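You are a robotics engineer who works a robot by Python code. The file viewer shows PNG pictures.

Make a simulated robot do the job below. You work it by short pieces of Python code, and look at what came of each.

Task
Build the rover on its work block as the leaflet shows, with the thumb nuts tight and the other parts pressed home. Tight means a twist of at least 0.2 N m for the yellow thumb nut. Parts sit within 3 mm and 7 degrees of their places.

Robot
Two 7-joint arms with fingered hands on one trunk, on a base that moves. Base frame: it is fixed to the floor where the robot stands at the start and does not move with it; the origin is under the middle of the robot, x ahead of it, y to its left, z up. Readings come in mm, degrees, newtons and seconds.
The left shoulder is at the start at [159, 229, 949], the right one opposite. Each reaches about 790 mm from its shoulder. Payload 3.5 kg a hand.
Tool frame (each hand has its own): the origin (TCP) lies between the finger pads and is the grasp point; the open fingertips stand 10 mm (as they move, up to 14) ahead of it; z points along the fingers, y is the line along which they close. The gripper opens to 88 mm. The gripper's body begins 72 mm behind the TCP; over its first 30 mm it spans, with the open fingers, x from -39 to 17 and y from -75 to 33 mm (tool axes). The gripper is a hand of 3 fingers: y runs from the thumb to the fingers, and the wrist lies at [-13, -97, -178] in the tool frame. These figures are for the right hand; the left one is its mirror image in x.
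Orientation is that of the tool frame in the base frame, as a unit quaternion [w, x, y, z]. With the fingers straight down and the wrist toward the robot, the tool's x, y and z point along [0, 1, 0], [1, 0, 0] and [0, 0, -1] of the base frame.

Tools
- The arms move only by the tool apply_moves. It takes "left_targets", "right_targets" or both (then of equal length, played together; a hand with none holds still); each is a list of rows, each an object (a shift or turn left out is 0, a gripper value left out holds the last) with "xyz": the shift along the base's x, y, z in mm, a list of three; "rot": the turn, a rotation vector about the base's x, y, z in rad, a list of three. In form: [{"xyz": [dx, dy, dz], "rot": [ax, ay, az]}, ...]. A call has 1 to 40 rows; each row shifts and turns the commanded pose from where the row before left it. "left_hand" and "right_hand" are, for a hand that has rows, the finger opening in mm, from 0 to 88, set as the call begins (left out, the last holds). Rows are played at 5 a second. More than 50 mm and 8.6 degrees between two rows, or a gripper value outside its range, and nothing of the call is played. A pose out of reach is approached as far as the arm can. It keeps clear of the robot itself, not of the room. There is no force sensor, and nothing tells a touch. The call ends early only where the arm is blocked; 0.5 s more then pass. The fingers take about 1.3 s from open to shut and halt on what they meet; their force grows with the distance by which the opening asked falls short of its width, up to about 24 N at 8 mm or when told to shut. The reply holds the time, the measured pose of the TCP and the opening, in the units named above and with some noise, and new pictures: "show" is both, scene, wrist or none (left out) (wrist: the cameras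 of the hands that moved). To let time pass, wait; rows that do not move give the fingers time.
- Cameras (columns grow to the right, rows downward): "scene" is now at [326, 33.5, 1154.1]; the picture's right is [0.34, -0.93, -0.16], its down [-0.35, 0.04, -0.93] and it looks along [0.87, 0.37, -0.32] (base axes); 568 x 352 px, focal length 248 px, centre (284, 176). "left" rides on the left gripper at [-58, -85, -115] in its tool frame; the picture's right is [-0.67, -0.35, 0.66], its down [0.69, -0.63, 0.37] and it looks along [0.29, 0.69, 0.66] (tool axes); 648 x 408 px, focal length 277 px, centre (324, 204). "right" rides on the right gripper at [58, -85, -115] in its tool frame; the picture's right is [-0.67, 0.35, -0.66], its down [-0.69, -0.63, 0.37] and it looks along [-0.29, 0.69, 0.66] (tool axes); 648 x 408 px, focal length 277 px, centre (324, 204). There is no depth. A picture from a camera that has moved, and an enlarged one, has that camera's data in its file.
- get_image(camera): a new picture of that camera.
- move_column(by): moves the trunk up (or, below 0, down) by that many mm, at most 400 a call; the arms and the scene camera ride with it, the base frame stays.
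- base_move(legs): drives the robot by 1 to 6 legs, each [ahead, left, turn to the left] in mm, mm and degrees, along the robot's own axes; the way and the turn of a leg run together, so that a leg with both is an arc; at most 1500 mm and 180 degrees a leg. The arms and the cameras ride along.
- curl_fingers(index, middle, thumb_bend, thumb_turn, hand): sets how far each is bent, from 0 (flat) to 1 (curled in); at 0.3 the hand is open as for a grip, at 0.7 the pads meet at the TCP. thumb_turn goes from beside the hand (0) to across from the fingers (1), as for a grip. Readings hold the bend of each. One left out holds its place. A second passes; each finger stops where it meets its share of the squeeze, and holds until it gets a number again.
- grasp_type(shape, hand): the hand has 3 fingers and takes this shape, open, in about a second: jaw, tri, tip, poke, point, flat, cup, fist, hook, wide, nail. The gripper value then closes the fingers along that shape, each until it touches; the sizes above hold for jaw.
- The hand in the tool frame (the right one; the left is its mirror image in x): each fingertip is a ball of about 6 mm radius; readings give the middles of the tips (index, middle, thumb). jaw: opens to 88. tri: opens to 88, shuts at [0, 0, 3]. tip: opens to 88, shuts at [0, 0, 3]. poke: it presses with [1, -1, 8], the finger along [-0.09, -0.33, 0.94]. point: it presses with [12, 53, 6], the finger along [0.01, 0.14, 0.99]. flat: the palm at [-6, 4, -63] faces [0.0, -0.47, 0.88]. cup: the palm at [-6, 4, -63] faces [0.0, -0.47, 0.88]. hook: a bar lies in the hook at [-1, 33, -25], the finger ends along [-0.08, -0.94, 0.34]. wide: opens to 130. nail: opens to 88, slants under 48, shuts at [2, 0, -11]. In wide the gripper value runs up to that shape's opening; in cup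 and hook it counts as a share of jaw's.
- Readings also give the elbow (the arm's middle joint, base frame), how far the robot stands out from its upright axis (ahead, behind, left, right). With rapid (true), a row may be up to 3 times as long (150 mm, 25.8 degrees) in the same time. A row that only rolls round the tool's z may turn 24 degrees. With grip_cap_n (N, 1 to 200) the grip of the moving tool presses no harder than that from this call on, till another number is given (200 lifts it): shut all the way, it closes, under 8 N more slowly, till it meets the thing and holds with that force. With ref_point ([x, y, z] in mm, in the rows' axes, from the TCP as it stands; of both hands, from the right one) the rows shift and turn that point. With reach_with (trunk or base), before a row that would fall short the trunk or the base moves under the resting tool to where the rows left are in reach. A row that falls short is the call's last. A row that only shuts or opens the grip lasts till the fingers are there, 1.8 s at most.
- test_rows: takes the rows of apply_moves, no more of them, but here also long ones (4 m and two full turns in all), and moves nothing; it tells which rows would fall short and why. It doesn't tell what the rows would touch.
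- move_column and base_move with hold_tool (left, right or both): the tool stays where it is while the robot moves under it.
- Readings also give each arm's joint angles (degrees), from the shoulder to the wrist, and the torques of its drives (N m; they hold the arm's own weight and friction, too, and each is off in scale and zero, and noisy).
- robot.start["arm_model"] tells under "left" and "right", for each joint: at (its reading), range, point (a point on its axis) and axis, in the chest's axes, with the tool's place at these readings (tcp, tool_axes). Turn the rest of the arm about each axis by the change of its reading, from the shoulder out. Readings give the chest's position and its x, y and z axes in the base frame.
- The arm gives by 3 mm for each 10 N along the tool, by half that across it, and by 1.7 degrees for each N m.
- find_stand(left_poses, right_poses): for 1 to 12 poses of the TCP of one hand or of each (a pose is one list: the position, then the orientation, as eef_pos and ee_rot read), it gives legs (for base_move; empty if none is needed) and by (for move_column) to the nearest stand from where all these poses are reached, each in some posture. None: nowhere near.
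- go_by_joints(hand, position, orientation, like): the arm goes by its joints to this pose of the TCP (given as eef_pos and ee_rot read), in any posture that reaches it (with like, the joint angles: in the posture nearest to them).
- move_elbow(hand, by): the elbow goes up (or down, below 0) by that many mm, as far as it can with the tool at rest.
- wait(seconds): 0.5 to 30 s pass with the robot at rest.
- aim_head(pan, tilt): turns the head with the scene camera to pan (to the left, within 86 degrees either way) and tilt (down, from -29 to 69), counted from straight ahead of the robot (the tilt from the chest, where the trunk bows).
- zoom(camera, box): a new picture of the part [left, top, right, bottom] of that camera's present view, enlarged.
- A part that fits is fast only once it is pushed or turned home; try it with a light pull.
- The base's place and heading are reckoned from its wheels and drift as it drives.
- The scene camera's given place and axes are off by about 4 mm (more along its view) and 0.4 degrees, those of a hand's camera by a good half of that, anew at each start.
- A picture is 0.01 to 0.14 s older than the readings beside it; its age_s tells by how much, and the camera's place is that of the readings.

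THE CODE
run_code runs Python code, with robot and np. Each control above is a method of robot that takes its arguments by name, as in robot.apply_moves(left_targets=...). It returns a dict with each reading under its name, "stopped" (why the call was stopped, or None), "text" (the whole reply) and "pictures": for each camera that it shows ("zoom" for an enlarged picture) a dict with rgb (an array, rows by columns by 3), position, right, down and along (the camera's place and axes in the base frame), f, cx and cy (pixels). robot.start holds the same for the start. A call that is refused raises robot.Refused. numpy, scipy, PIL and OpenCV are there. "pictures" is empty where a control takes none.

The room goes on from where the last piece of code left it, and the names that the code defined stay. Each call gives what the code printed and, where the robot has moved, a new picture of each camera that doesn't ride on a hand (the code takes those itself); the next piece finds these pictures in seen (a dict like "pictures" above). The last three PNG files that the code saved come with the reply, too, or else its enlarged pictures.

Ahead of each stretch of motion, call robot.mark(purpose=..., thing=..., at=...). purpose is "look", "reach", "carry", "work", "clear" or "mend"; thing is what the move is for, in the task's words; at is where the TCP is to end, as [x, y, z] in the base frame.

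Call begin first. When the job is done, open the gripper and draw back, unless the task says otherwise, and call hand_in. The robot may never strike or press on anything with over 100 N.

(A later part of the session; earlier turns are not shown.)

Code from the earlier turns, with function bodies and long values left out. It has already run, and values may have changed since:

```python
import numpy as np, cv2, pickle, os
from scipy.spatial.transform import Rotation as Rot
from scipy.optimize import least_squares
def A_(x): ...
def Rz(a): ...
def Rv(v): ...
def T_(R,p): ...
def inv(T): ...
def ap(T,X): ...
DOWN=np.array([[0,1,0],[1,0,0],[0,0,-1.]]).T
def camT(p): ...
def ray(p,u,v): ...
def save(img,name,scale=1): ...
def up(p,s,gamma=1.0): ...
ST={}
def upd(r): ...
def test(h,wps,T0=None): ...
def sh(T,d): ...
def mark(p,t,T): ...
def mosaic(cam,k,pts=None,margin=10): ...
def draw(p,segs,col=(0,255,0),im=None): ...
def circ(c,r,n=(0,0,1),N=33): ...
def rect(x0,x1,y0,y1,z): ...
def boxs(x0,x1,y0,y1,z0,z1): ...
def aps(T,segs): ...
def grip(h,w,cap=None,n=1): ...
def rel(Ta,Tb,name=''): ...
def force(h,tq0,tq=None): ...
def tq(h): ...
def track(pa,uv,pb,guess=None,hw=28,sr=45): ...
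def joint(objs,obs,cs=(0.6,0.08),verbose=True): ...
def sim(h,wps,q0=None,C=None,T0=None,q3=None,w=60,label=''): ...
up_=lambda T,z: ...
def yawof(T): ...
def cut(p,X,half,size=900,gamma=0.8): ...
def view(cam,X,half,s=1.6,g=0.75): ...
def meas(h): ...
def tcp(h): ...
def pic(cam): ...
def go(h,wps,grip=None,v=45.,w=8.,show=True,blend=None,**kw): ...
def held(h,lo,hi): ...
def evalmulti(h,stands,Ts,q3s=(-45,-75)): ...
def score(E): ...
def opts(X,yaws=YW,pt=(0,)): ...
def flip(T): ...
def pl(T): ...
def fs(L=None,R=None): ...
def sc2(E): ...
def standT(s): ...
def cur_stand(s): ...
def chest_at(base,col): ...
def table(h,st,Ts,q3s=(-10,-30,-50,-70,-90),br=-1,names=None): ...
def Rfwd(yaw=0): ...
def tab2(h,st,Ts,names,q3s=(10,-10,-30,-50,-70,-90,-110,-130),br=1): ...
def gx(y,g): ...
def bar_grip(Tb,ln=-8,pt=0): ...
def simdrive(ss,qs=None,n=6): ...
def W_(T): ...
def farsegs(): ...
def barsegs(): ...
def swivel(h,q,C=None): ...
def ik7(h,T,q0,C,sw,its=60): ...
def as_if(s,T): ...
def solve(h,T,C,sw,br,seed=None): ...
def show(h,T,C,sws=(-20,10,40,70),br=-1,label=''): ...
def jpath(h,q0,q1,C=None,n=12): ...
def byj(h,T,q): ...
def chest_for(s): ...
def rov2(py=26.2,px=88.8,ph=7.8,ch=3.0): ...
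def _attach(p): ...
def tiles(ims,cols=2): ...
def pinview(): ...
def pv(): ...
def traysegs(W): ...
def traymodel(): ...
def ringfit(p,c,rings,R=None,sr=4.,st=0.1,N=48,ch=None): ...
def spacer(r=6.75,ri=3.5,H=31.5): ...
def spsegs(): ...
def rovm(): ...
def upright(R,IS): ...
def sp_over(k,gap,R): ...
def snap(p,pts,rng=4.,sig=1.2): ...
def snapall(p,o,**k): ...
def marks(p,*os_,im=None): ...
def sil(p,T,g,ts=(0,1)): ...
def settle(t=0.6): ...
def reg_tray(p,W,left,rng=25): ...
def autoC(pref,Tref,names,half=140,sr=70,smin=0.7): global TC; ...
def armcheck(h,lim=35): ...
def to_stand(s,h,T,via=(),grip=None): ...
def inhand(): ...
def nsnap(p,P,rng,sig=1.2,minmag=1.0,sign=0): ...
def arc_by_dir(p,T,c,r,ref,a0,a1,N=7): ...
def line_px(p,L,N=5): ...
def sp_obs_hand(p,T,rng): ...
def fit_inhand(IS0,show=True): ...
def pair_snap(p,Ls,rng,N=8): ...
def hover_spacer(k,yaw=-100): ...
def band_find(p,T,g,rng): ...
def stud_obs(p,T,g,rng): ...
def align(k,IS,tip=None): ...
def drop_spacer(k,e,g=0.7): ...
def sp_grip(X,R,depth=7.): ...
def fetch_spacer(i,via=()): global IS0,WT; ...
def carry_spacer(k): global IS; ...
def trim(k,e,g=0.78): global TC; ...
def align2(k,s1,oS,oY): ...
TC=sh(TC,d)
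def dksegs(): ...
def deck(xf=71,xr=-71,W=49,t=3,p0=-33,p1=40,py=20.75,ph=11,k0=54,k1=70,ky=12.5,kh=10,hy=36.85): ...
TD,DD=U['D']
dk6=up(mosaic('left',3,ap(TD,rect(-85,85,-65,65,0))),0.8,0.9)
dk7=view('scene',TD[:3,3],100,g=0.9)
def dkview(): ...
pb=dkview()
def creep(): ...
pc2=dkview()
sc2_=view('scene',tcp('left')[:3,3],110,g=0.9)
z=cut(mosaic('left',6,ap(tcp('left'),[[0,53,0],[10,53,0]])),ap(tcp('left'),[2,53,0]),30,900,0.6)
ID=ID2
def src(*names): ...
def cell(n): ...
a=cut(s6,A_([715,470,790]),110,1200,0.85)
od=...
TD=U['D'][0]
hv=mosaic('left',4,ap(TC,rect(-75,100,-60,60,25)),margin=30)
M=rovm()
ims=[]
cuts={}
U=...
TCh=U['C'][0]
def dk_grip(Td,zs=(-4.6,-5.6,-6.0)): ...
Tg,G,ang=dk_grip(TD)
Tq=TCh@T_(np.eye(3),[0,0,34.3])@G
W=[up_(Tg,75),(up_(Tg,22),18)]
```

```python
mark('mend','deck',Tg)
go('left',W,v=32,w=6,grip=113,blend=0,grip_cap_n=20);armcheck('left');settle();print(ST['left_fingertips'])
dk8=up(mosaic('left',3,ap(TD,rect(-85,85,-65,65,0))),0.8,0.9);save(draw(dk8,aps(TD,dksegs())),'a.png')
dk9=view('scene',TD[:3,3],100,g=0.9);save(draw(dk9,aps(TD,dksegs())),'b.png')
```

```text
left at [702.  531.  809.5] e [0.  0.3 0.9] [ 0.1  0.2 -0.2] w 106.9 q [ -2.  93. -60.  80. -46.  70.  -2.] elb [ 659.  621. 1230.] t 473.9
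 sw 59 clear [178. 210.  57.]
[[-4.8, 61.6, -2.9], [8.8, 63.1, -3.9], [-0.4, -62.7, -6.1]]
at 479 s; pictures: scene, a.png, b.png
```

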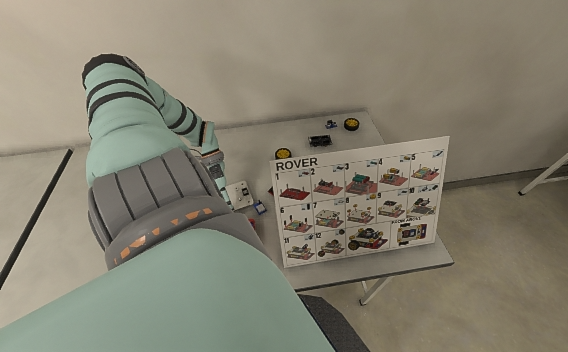

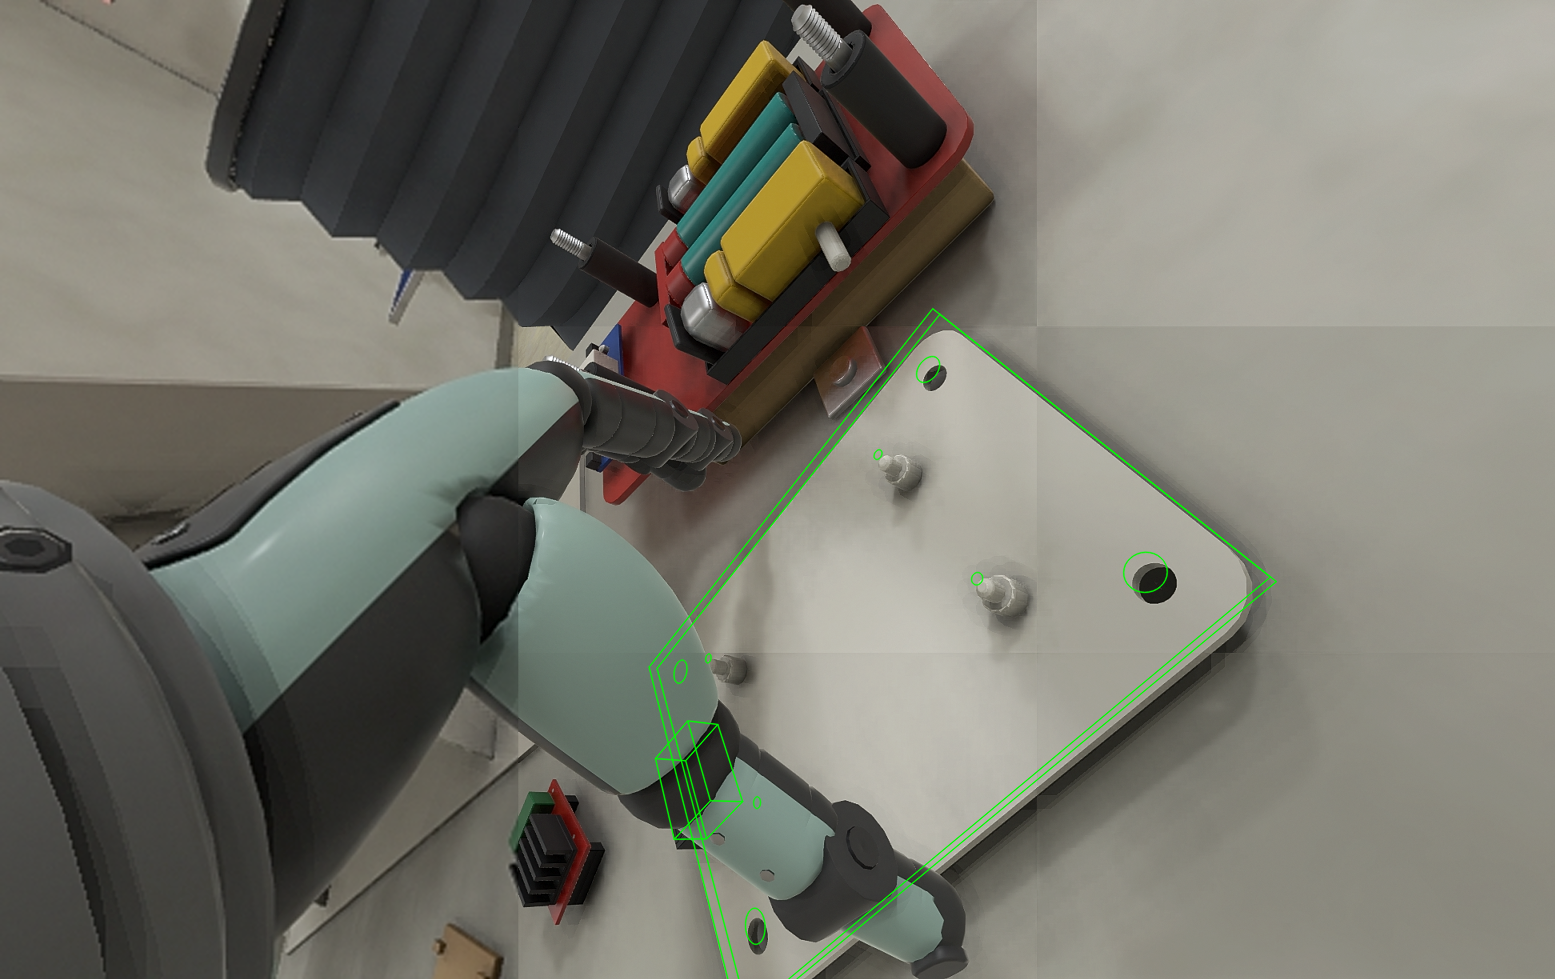

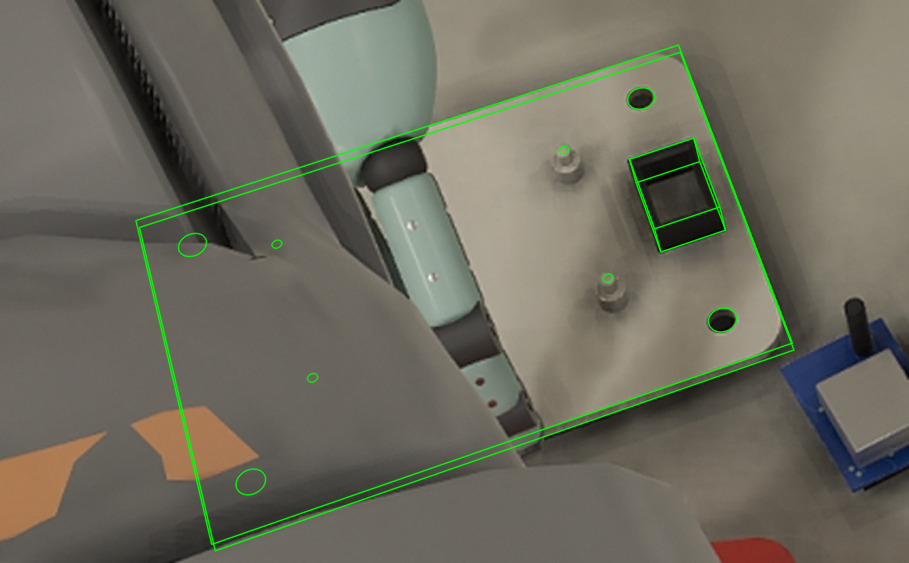

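```python
od8={'hrR':(934,378),'hrL':(1154,583),'hfL':(758,936),'prR':(884,463),'prL':(984,586),'pfR':(714,665),'eR':snap(dk8,[(770,547),(840,456),(905,372)],rng=4),'er':snap(dk8,[(1000,370),(1100,449),(1200,529)],rng=4),'eL':snap(dk8,[(1000,827),(1100,743),(1200,661)],rng=3)}
U=joint({'D':dict(m=deck(**DD),T=TD,prior=[5,5,3,.6,.6,3])},[(dk8,{'D':od8})],cs=(.01,.01));rel(TD,U['D'][0]);TD2=U['D'][0]
save(marks(dk8,od8,im=draw(dk8,aps(TD2,dksegs()))),'a.png');print(meas('left')[:3,3]-tcp('left')[:3,3])
```

```text
D [706.16 530.95 791.84] [  1.27   0.58 -73.49] sd [0.15 0.29 0.36 0.42 0.32 0.21] 
 rms 1.01 [('l0.eR', 2.52), ('l0.hrR', 0.82), ('l0.prL', 0.81)] cam dev [0.]
 offset [ 0.38  2.58 -1.14] rot [ 1.34  0.16 -0.14]
[0.01 0.34 0.9 ]
at 479 s; pictures: a.png
```

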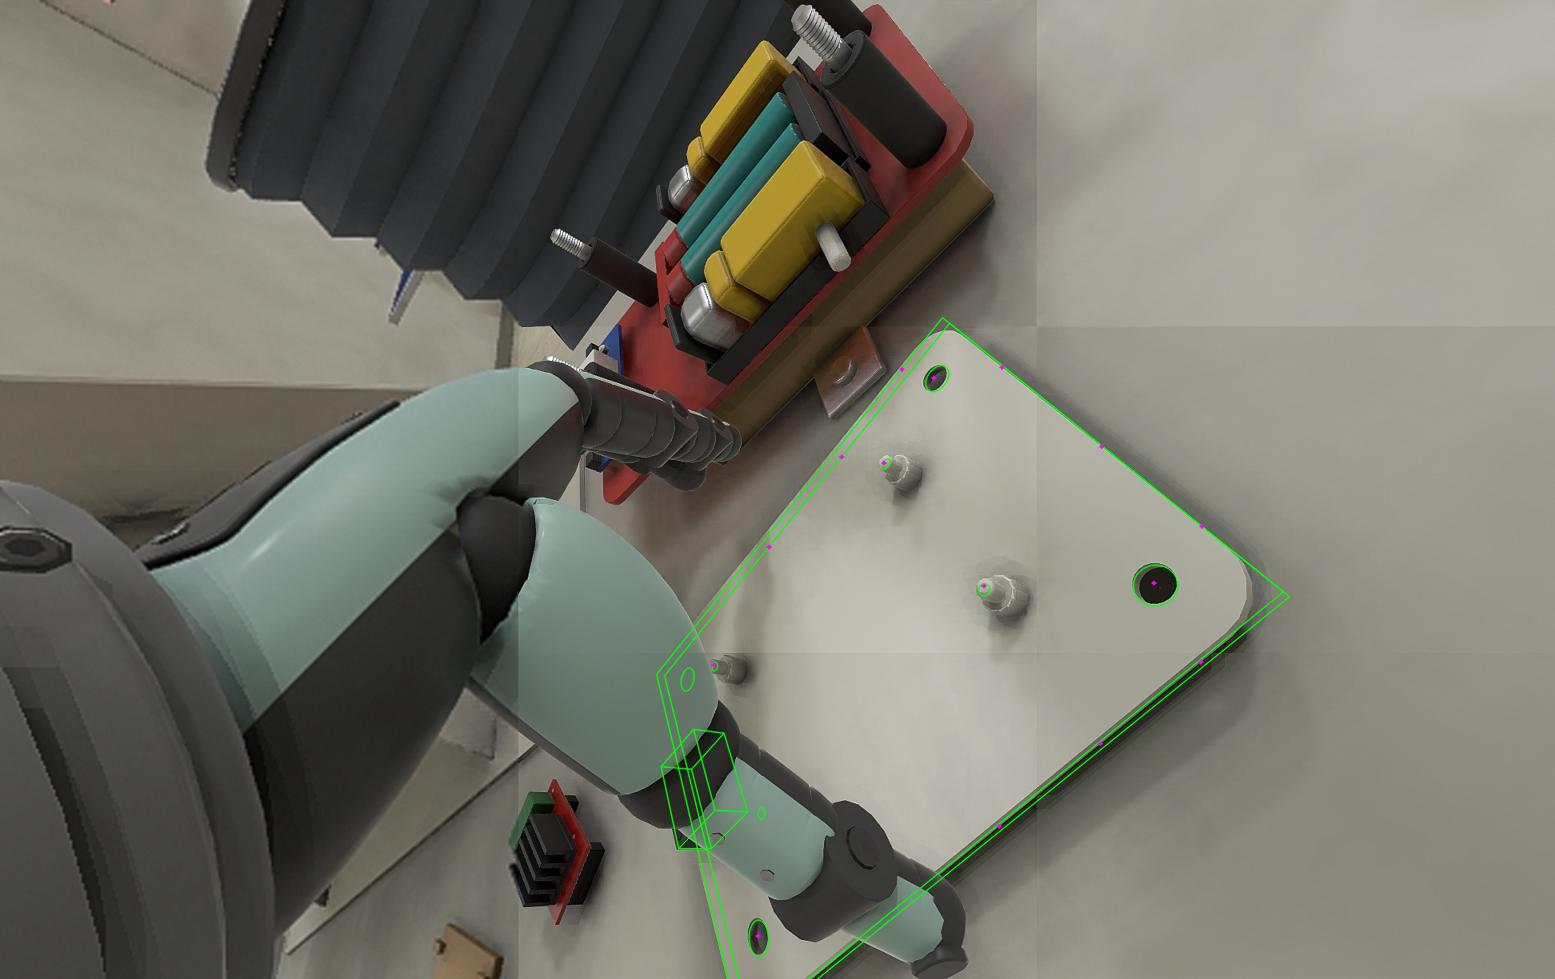

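```python
od8['eR']=snap(dk8,[(770,532),(840,444),(905,361)],rng=4)
U=joint({'D':dict(m=deck(**DD),T=TD,prior=[5,5,3,.6,.6,3])},[(dk8,{'D':od8})],cs=(.01,.01));rel(TD,U['D'][0]);TD2=U['D'][0]
assert abs(TD2[2,3]-792.3)<1.5
Tg,G,ang=dk_grip(TD2);print(Tg[:3,3])
tq0=tq('left');go('left',[(up_(Tg,9),8),(Tg,5)]);print('F',force('left',tq0))
grip('left',0,5);print([ap(inv(TD2)@tcp('left'),t_).round(1) for t_ in ST['left_fingertips']],force('left',tq0),ST['t'])
```

```text
D [705.97 530.86 792.07] [  0.36   0.4  -73.51] sd [0.15 0.24 0.34 0.31 0.31 0.19] 
 rms 0.42 [('l0.prL', 0.83), ('l0.hrL', 0.48), ('l0.eL', 0.45)] cam dev [0.]
 offset [ 0.41  2.37 -0.9 ] rot [ 0.43 -0.02 -0.15]
[704.38 531.32 786.57]
left at [704.4 531.3 786.6] e [-0.1  0.3  1.2] [ 0.1  0.3 -0. ] w 106.9 q [ -0.  88. -60.  75. -48.  71.  -3.] elb [ 655.  618. 1206.] t 482.2
F [ 0.4  -0.18  0.44]
width 101.4 tips [[-4.9, 52.1, 1.1], [9.5, 52.4, 2.1], [0.1, -61.6, -5.0]] pos [703.7, 531.4, 788.4] None
[array([ -6.9, -53.4,  -5.1]), array([  7.5, -54. ,  -4.4]), array([ 0.2, 60.3, -3. ])] [ 0.14 -0.05 -0.24] 483.4
at 483 s; pictures: scene
```

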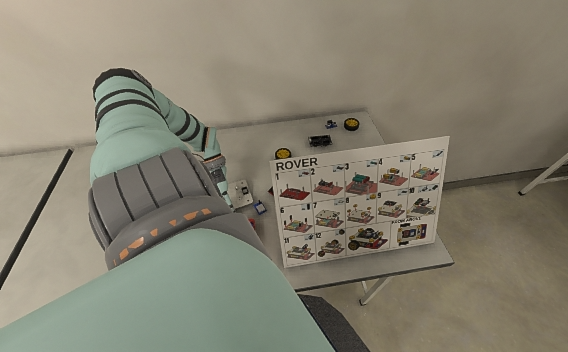

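```python
settle();r=upd(robot.test_rows(left_targets=[{'xyz':[0,0,1]}]))
dk10=up(mosaic('left',2,ap(TD,rect(-85,85,-65,65,0))),1.2,0.9);save(draw(dk10,aps(TD2,dksegs())),'a.png');print(r['text'][:600])
```

```text
every row is in reach
left fingertips at the last pose, as now bent (base frame): [[652.0, 522.0, 788.0], [655.0, 509.0, 789.0], [763.0, 548.0, 791.0]]
at 483 s; pictures: scene, a.png
```

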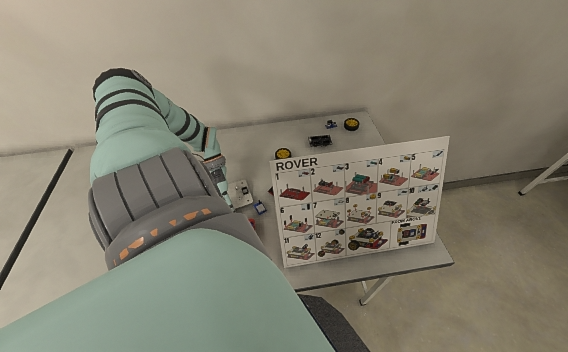

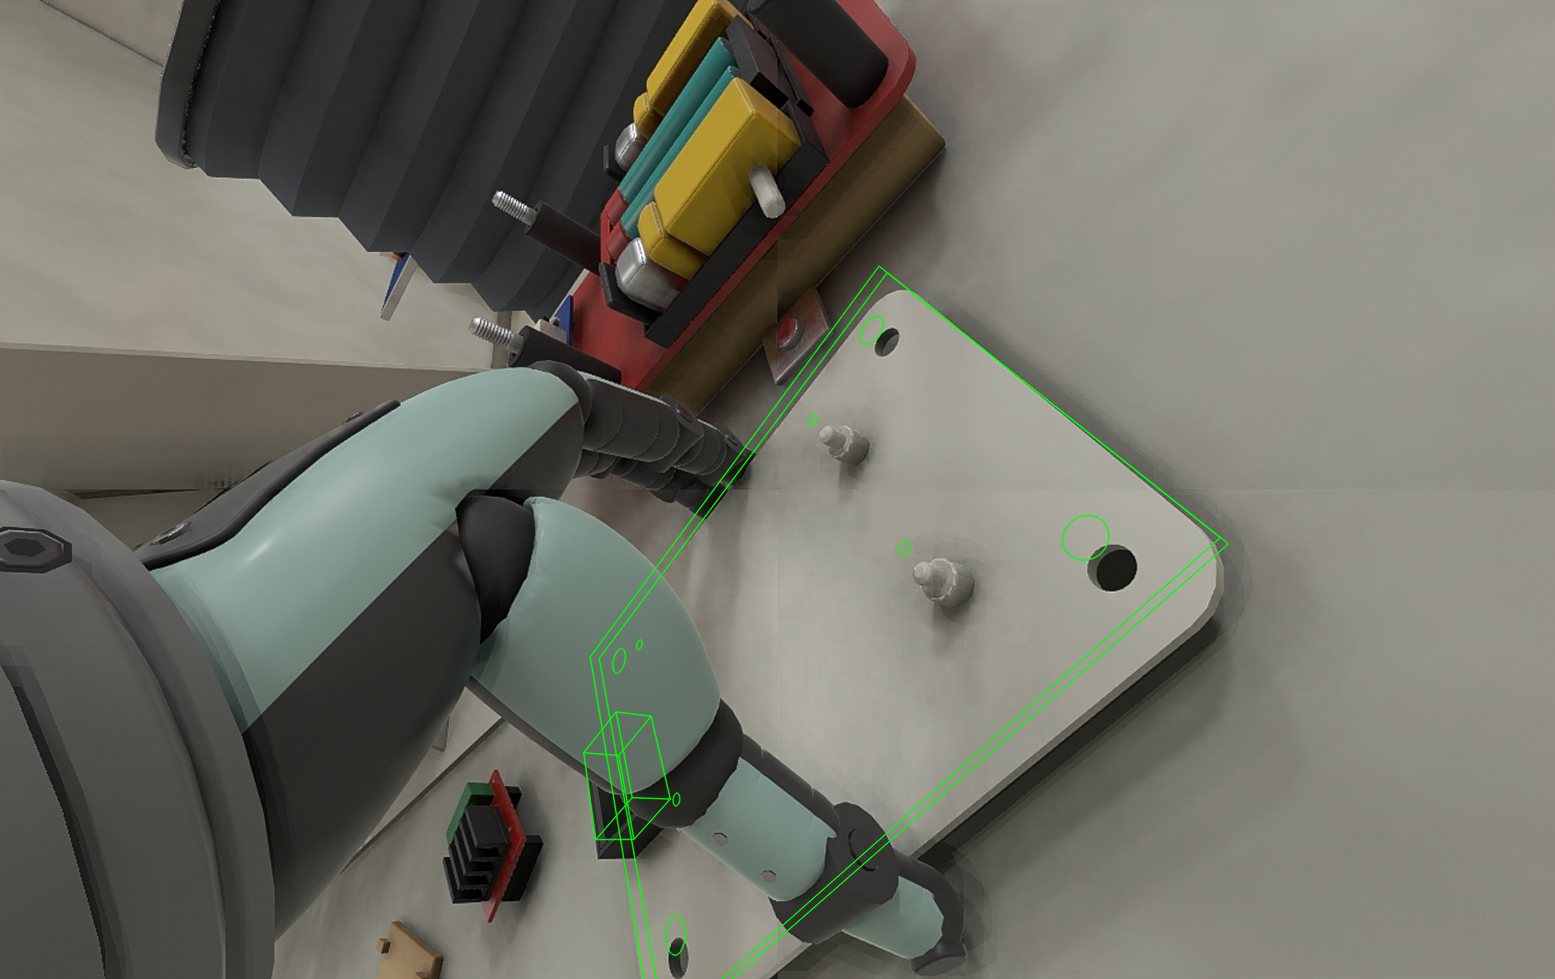

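```python
od10={'hrR':(887,342),'hrL':(1112,567),'hfL':(678,958),'prR':(826,433),'prL':(923,572),'kfL':(598,857),'eR':snap(dk10,[(780,424),(830,361),(870,310)],rng=4),'er':snap(dk10,[(1000,368),(1100,449),(1170,505)],rng=4),'eL':snap(dk10,[(1000,793),(1100,706),(1170,645)],rng=3)}
U=joint({'D':dict(m=deck(**DD),T=TD2,prior=[9,9,1,.6,.6,3])},[(dk10,{'D':od10})],cs=(.01,.01));rel(TD2,U['D'][0]);TD3=U['D'][0]
print([ap(inv(TD3)@tcp('left'),t_).round(1) for t_ in ST['left_fingertips']],ST['left_bend'])
m6=mosaic('left',6,ap(tcp('left'),[[0,53,0],[10,53,0],[0,-60,-4]]),margin=30)
def balls(p,T=None): 
    T=tcp('left') if T is None else T
    return [circ(ap(T,t_),6,n=ap(T,t_)-camT(p)[:3,3]) for t_ in ST['left_fingertips']]
z1=cut(m6,ap(tcp('left'),[2,53,0]),30,800,0.6);z2=cut(m6,ap(tcp('left'),[0,-58,-8]),30,800,0.6)
save(tiles([draw(z_,aps(TD3,dksegs())+balls(z_)) for z_ in (z1,z2)],1),'a.png')
save(marks(dk10,od10,im=draw(dk10,aps(TD3,dksegs()))),'b.png')
```

```text
D [710.83 532.29 791.59] [  0.43  -0.03 -74.29] sd [0.13 0.22 0.24 0.27 0.25 0.16] 
 rms 0.37 [('l0.eL', 1.0), ('l0.prR', 0.21), ('l0.prL', 0.2)] cam dev [0.]
 offset [ 0.02  5.07 -0.52] rot [ 0.08 -0.44 -0.78]
[array([ -6.1, -58.6,  -4.5]), array([  8.3, -59. ,  -3.9]), array([-0.6, 55.2, -2.5])] [0.29, 0.29, 0.0, 1.0]
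at 483 s; pictures: a.png, b.png
```

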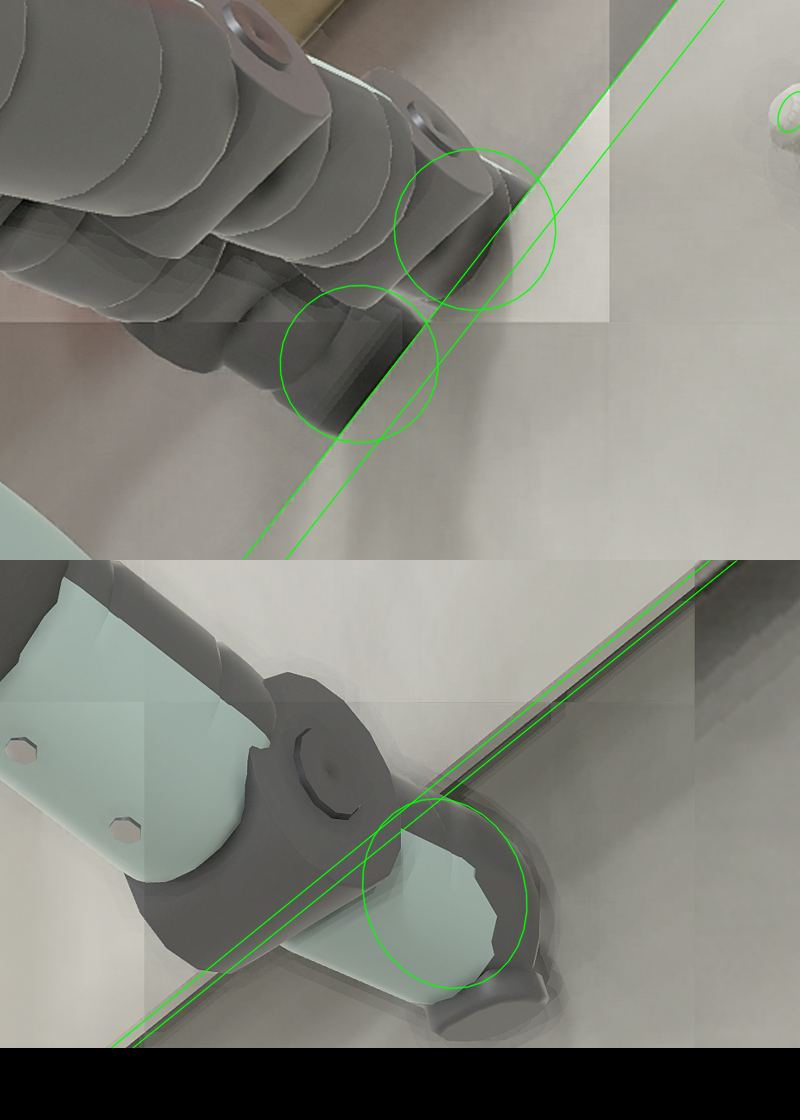

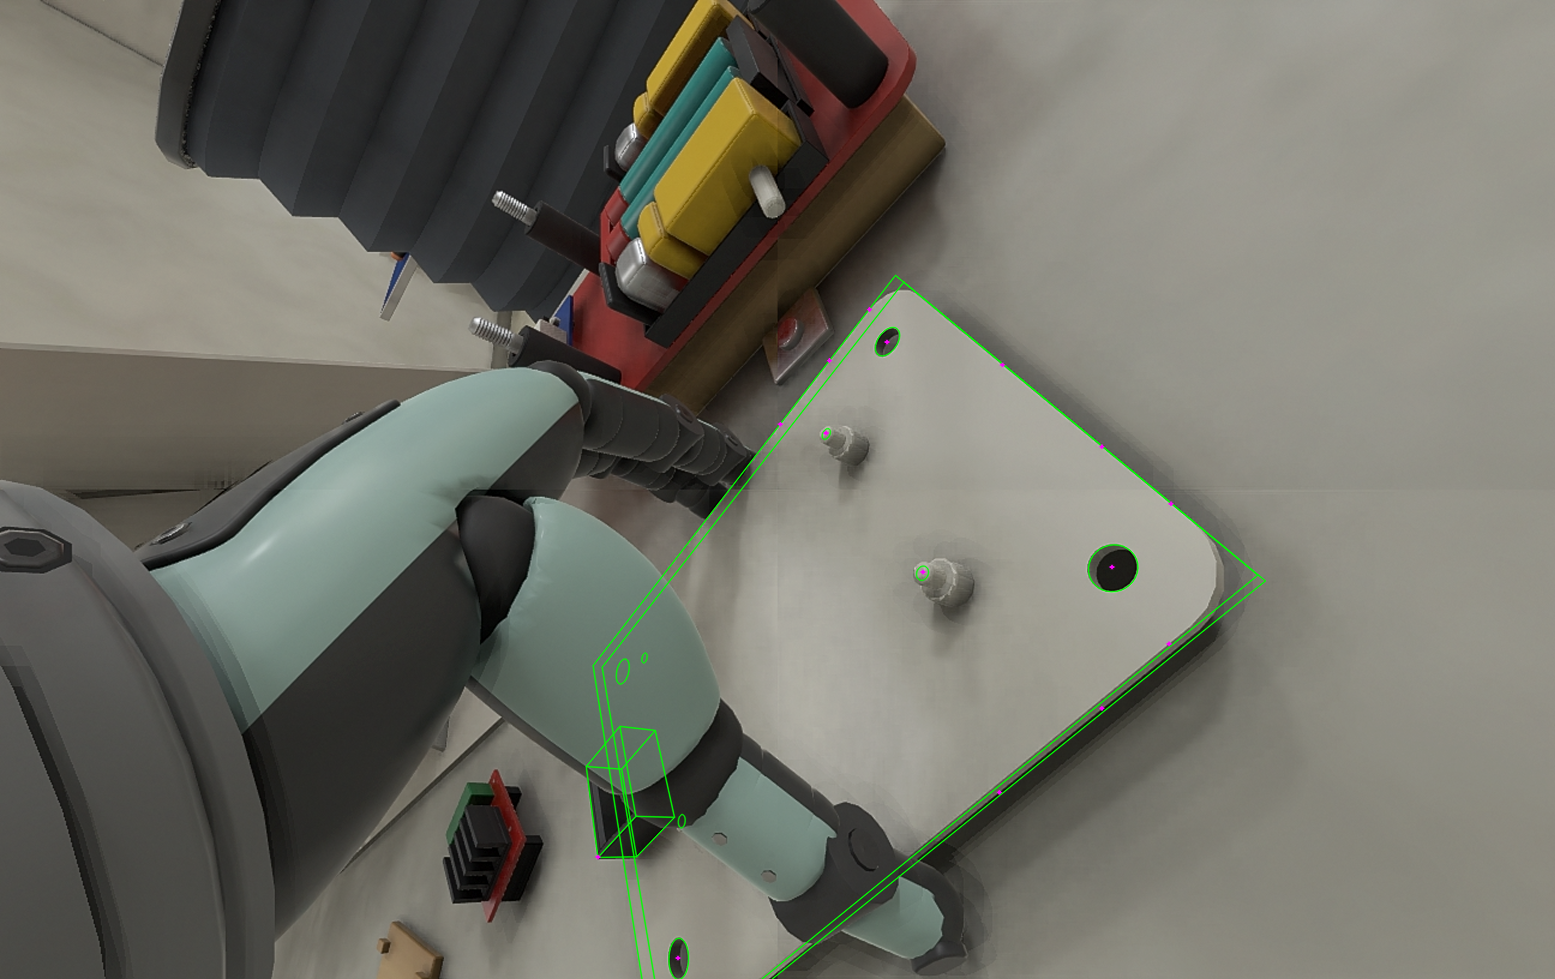

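```python
r=upd(robot.wait(seconds=0.5));print(ST['left_fingertips'],ST['left_bend'],ST['left_gripper_width'])
print([ap(inv(TD3)@tcp('left'),t_).round(1) for t_ in ST['left_fingertips']])
def on_toolx(p,u,v,x,T=None):
    T=tcp('left') if T is None else T;o,d=ray(p,u,v);o=ap(inv(T),o);d=T[:3,:3].T@d;return o+d*(x-o[0])/d[0]
for x in (0,-2): print('thumb IP mid',on_toolx(z2,255,845-560,x),'cap',on_toolx(z2,325,772-560,x-7.5))
print('index DIP cap',on_toolx(z1,440,120,-12),'PIP cap',on_toolx(z1,265,30,-13))
print('thumb MP',on_toolx(dk10,690,770,0))
```

```text
[[-5.1, 50.5, 0.5], [8.8, 50.0, 2.6], [-0.1, -59.9, -4.0]] [0.29, 0.3, 0.0, 1.0] 99.0
[array([ -6.4, -57. ,  -4. ]), array([  7.7, -56.6,  -4.5]), array([-0.7, 53.5, -3.5])]
thumb IP mid [  0.   -57.88 -25.96] cap [ -7.5  -57.02 -26.41]
thumb IP mid [ -2.   -58.81 -28.88] cap [ -9.5  -58.12 -29.73]
index DIP cap [-12.    49.01 -10.57] PIP cap [-13.    43.79 -29.53]
thumb MP [  0.   -42.52 -47.25]
at 484 s; pictures: scene
```

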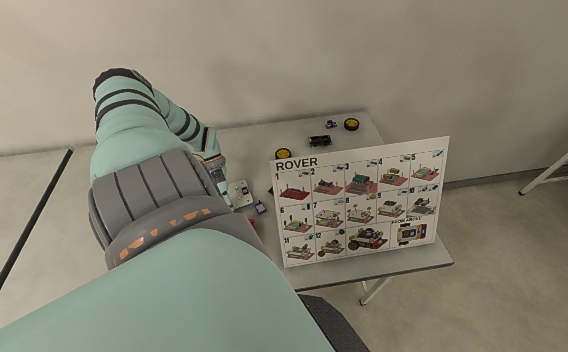

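```python
r=upd(robot.wait(seconds=0.6));print(ST['left_fingertips'],ST['left_gripper_width'])
pa=up(pic('left'),2.4,0.9)
mark('carry','deck',Tq)
go('left',[up_(tcp('left'),10)],v=4);print(ST['left_fingertips'])
pb=up(pic('left'),2.4,0.9)
for n in ('hrR','hrL','hfL','prL'): print(n,od10[n],track(dk10,od10[n],pa,hw=30,sr=40)[0].round(1),track(dk10,od10[n],pb,hw=30,sr=40)[0].round(1))
save(pb,'a.png')
```

```text
[[-5.1, 51.0, 2.2], [9.8, 49.0, 2.7], [-0.2, -58.3, -3.4]] 95.1
left at [704.4 531.3 796.6] e [-0.5 -0.5  0.7] [0.1 0.2 0.1] w 96.8 q [ -1.  90. -60.  77. -48.  71.  -2.] elb [ 657.  621. 1218.] t 485.7
[[-6.5, 51.0, 2.3], [9.8, 49.0, 2.7], [-0.1, -59.5, -3.8]]
hrR (887, 342) [886.2 341.3] [906.4 358. ]
hrL (1112, 567) [1110.3  560.7] [1129.6  575.7]
hfL (678, 958) [681.  955.1] [649.3 955.8]
prL (923, 572) [923.3 567.3] [943.1 572.2]
at 486 s; pictures: scene, a.png
```

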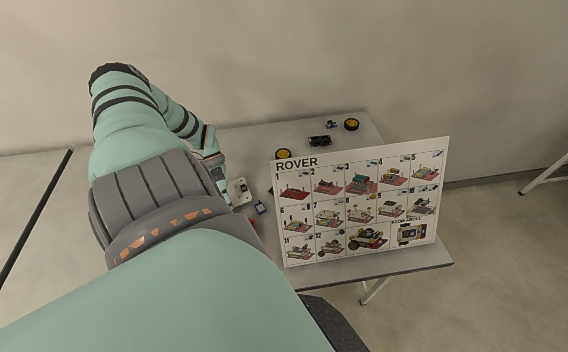

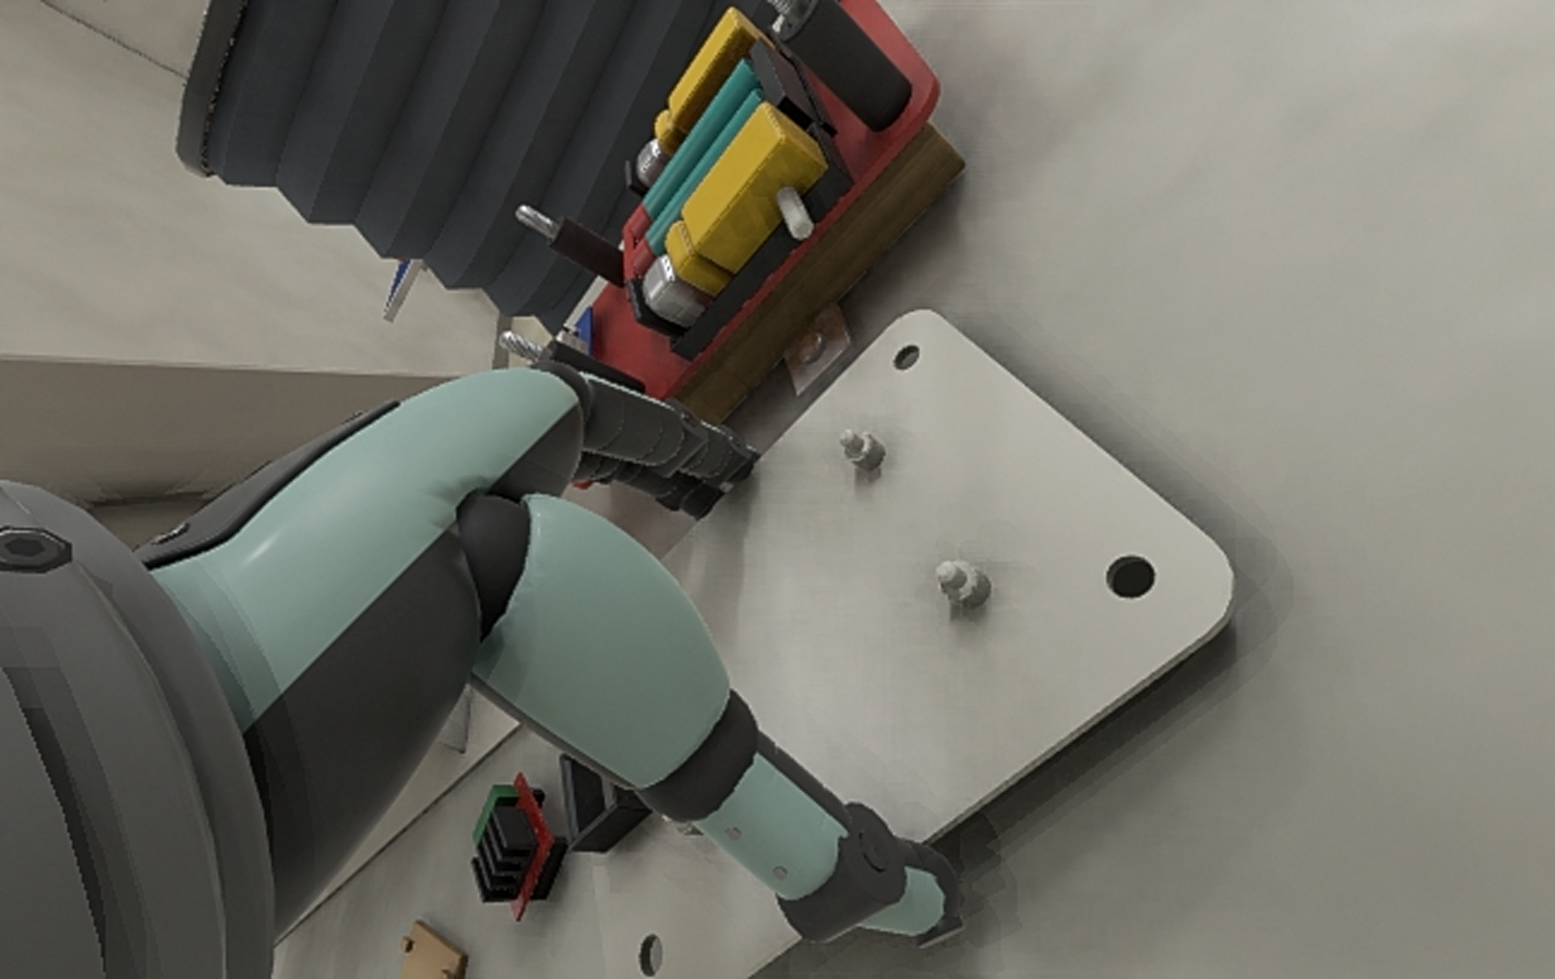

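```python
pc=dkview();s2=view('scene',TD3[:3,3]+A_([10,-40,5]),70,g=0.9);save(s2,'b.png')
o={n:tuple(track(dk10,od10[n],pc,hw=24,sr=45)[0]) for n in ('hrR','hrL','hfL','prL','prR')};print(o)
U=joint({'D':dict(m=deck(**DD),T=up_(TD3,8),prior=[9,9,9,9,9,3])},[(pc,{'D':o})],cs=(.01,.01));TD4=U['D'][0];rel(TD3,TD4)
print([ap(inv(TD4)@tcp('left'),t_).round(1) for t_ in ST['left_fingertips']]);print('foam z',ap(TD4,[[-60,45,-14],[-45,45,-14],[-45,-45,-14],[20,45,-14]]))
save(marks(pc,o,im=draw(pc,aps(TD4,dksegs()))),'a.png')
```

```text
{'hrR': (np.float64(906.349853515625), np.float64(357.8582763671875)), 'hrL': (np.float64(1129.78564453125), np.float64(576.0750732421875)), 'hfL': (np.float64(649.1092529296875), np.float64(956.188232421875)), 'prL': (np.float64(944.0587158203125), np.float64(571.8807373046875)), 'prR': (np.float64(844.884765625), np.float64(436.12158203125))}
D [709.81 532.15 801.13] [  0.45  -7.81 -74.08] sd [0.21 0.31 0.33 0.57 0.49 0.21] 
 rms 0.12 [('l0.hrR', 0.17), ('l0.prR', 0.15), ('l0.prL', 0.12)] cam dev [0.]
 offset [-0.13 -0.95  9.55] rot [ 0.03 -7.78  0.27]
[array([ -8.4, -56.5,  -4.3]), array([  7.9, -54.7,  -5.2]), array([-0.7, 54.1, -3.1])]
foam z [[737.4  599.9  779.45]
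 [741.47 585.61 781.49]
 [654.95 560.83 780.79]
 [759.14 523.68 790.33]]
at 486 s; pictures: b.png, a.png
```

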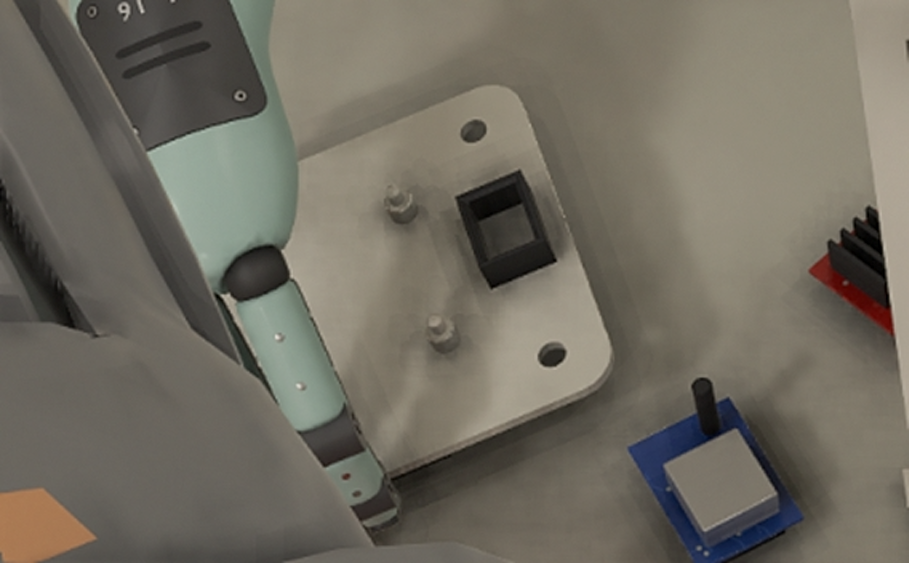

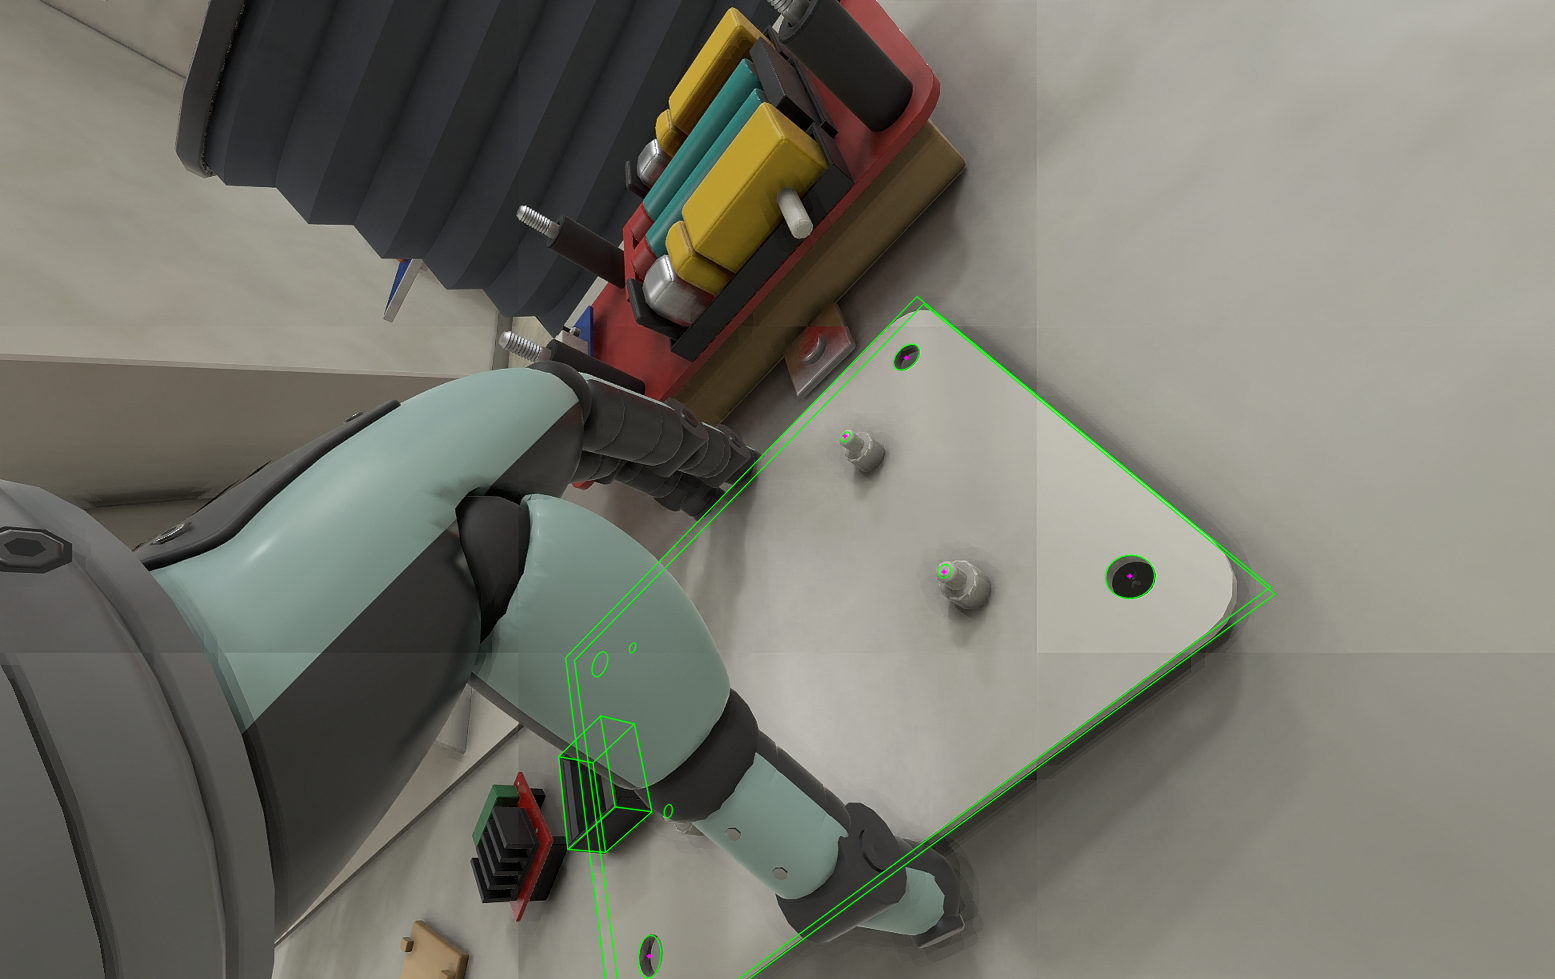

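```python
NAMES=('hrR','hrL','hfL','prL','prR')
DK=[pc,dict(o),inv(tcp('left'))@TD4]
def dkfit(verbose=True,hi=False):
    global ID
    p=dkview() if hi else up(pic('left'),2.4,0.9);o={}
    for n in NAMES:
        uv,s=track(DK[0],DK[1][n],p,hw=24,sr=45)[:2]
        if s>0.7: o[n]=tuple(uv)
    U=joint({'D':dict(m=deck(**DD),T=tcp('left')@DK[2],prior=[9,9,9,9,9,5])},[(p,{'D':o})],cs=(.01,.01),verbose=False);T=U['D'][0];ID=inv(tcp('left'))@T
    print('t',ST['t'],len(o),'deck',T[:3,3].round(1),Rot.from_matrix(T[:3,:3]).as_euler('xyz',degrees=True).round(1),'tips',ST['left_fingertips'],'on deck',[ap(inv(ID),t_).round(1).tolist() for t_ in ST['left_fingertips']]);return p,o
dkfit()
r=upd(robot.wait(seconds=0.8));dkfit();
```

```text
t 485.7 5 deck [709.8 532.2 801.2] [  0.5  -7.7 -74.1] tips [[-6.5, 51.0, 2.3], [9.8, 49.0, 2.7], [-0.1, -59.5, -3.8]] on deck [[-8.3, -56.5, -4.3], [8.0, -54.7, -5.2], [-0.7, 54.1, -3.3]]
t 486.5 5 deck [709.8 532.2 801.2] [  0.6  -7.8 -74.1] tips [[-6.5, 51.0, 2.3], [9.8, 49.0, 2.7], [-0.1, -59.5, -3.8]] on deck [[-8.3, -56.5, -4.3], [8.0, -54.7, -5.2], [-0.8, 54.1, -3.4]]
at 487 s; pictures: scene
```

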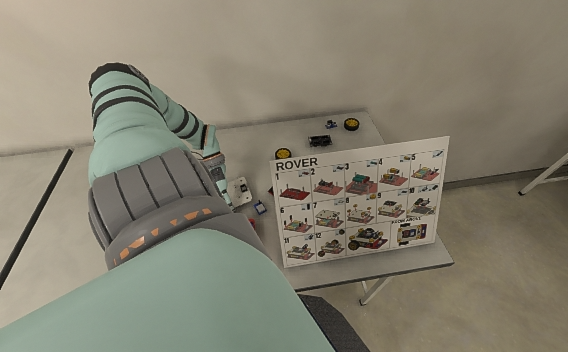

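```python
Tl=T_(Rz(-76),TD4[:3,3]+A_([0,0,8]))@inv(ID)
go('left',[Tl],v=4,w=2.2);p,o=dkfit();save(marks(p,o),'a.png')
```

```text
left at [704.1 532.1 804.7] e [-0.5  0.8  0.1] [0.4 0.1 0.2] w 96.8 q [  5.  90. -63.  77. -57.  76.   6.] elb [ 666.  611. 1218.] t 488.0
t 488.0 5 deck [709.8 532.1 809.1] [  0.1  -0.3 -76. ] tips [[-6.5, 51.0, 2.3], [10.5, 48.9, 3.0], [-0.1, -59.5, -3.8]] on deck [[-8.4, -56.5, -4.1], [8.6, -54.6, -5.4], [-0.9, 54.1, -3.4]]
at 488 s; pictures: scene, a.png
```

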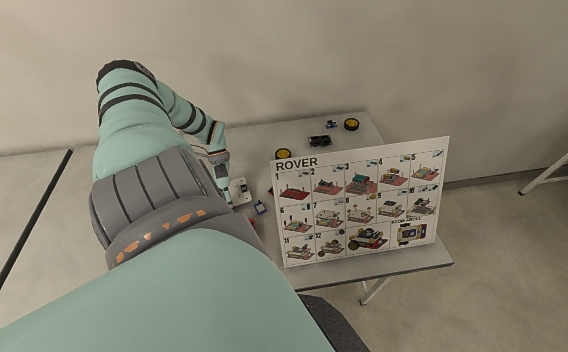

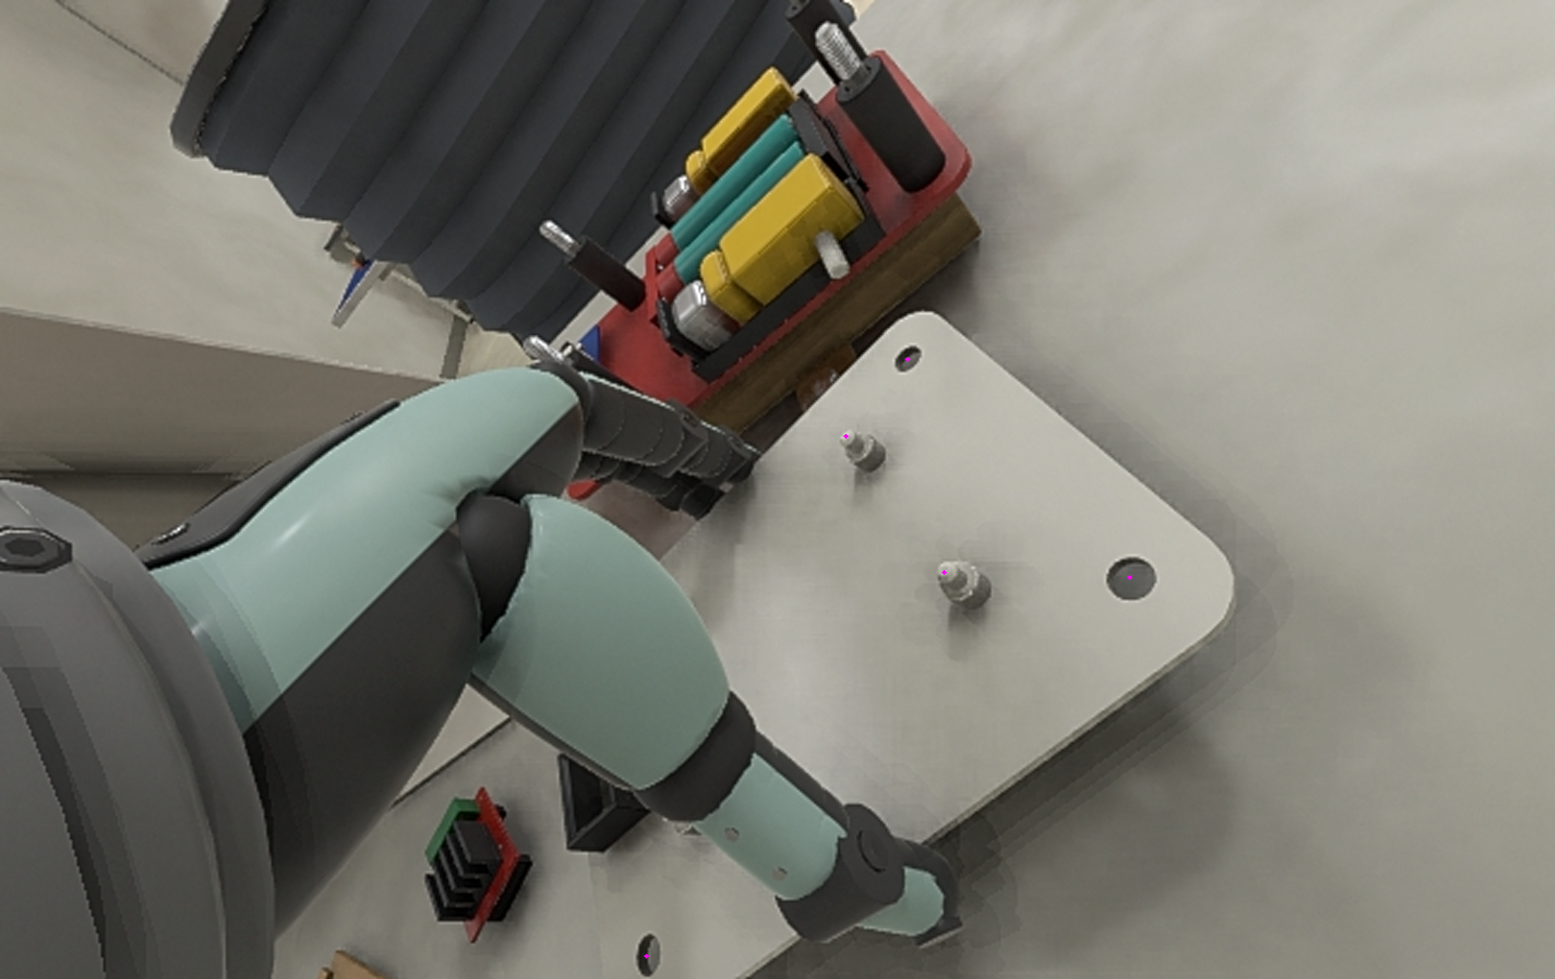

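```python
def dk_at(z,Tc=None): return (TCh if Tc is None else Tc)@T_(np.eye(3),[0,0,34.3+z])@inv(ID)
Tq=dk_at(0);mark('carry','deck',Tq)
W=[T_(Rz(-80),[705,535,858])@inv(ID),T_(Rz(-84),[680,539,877])@inv(ID),(sh(dk_at(34),[12,0,0]),18),(dk_at(30),8),(dk_at(21),5)]
t=test('left',W)
go('left',W[:2],v=16,w=4,blend=0);held('left',92,101)
go('left',W[2:],v=16,w=4,blend=0);held('left',92,101);settle()
p,o=dkfit(hi=True);M=rovm();segs=[]
for k in ('fL','fR','rL','rR'): segs+=[circ(M['s'+k],2.0),circ(M['b'+k],7.2)]
segs+=boxs(-42.2,27.3,25.8,48.9,0,8.2)
save(draw(p,aps(TCh,segs),col=(255,255,0),im=draw(p,aps(tcp('left')@ID,dksegs()))),'a.png');rel(TCh,tcp('left')@ID);
```

```text
every row is in reach
left fingertips at the last pose, as now bent (base frame): [[508.0, 553.0, 860.0], [510.0, 537.0, 858.0], [618.0, 548.0, 861.0]]
left at [674.4 539.8 872.6] e [ 1.6 -0.4  1. ] [ 0.2 -0.1 -0.1] w 96.8 q [  2. 105. -62.  96. -56.  72.   6.] elb [ 655.  609. 1293.] t 489.7
left at [559.8 547.9 859.3] e [-0.3  0.6  0.1] [0.2 0.  0.2] w 96.8 q [ -4. 108. -66. 119. -59.  47.  21.] elb [ 656.  616. 1306.] t 492.4
t 492.4 4 deck [565.4 546.4 863.4] [ -0.1  -5.  -89.2] tips [[-6.5, 51.0, 2.3], [10.5, 48.9, 3.0], [-0.1, -59.5, -3.8]] on deck [[-8.7, -56.6, -3.4], [8.1, -54.6, -6.1], [-1.6, 54.1, -2.8]]
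 offset [ 0.25  0.03 55.07] rot [-0.25 -4.94 -0.26]
at 492 s; pictures: scene, a.png
```

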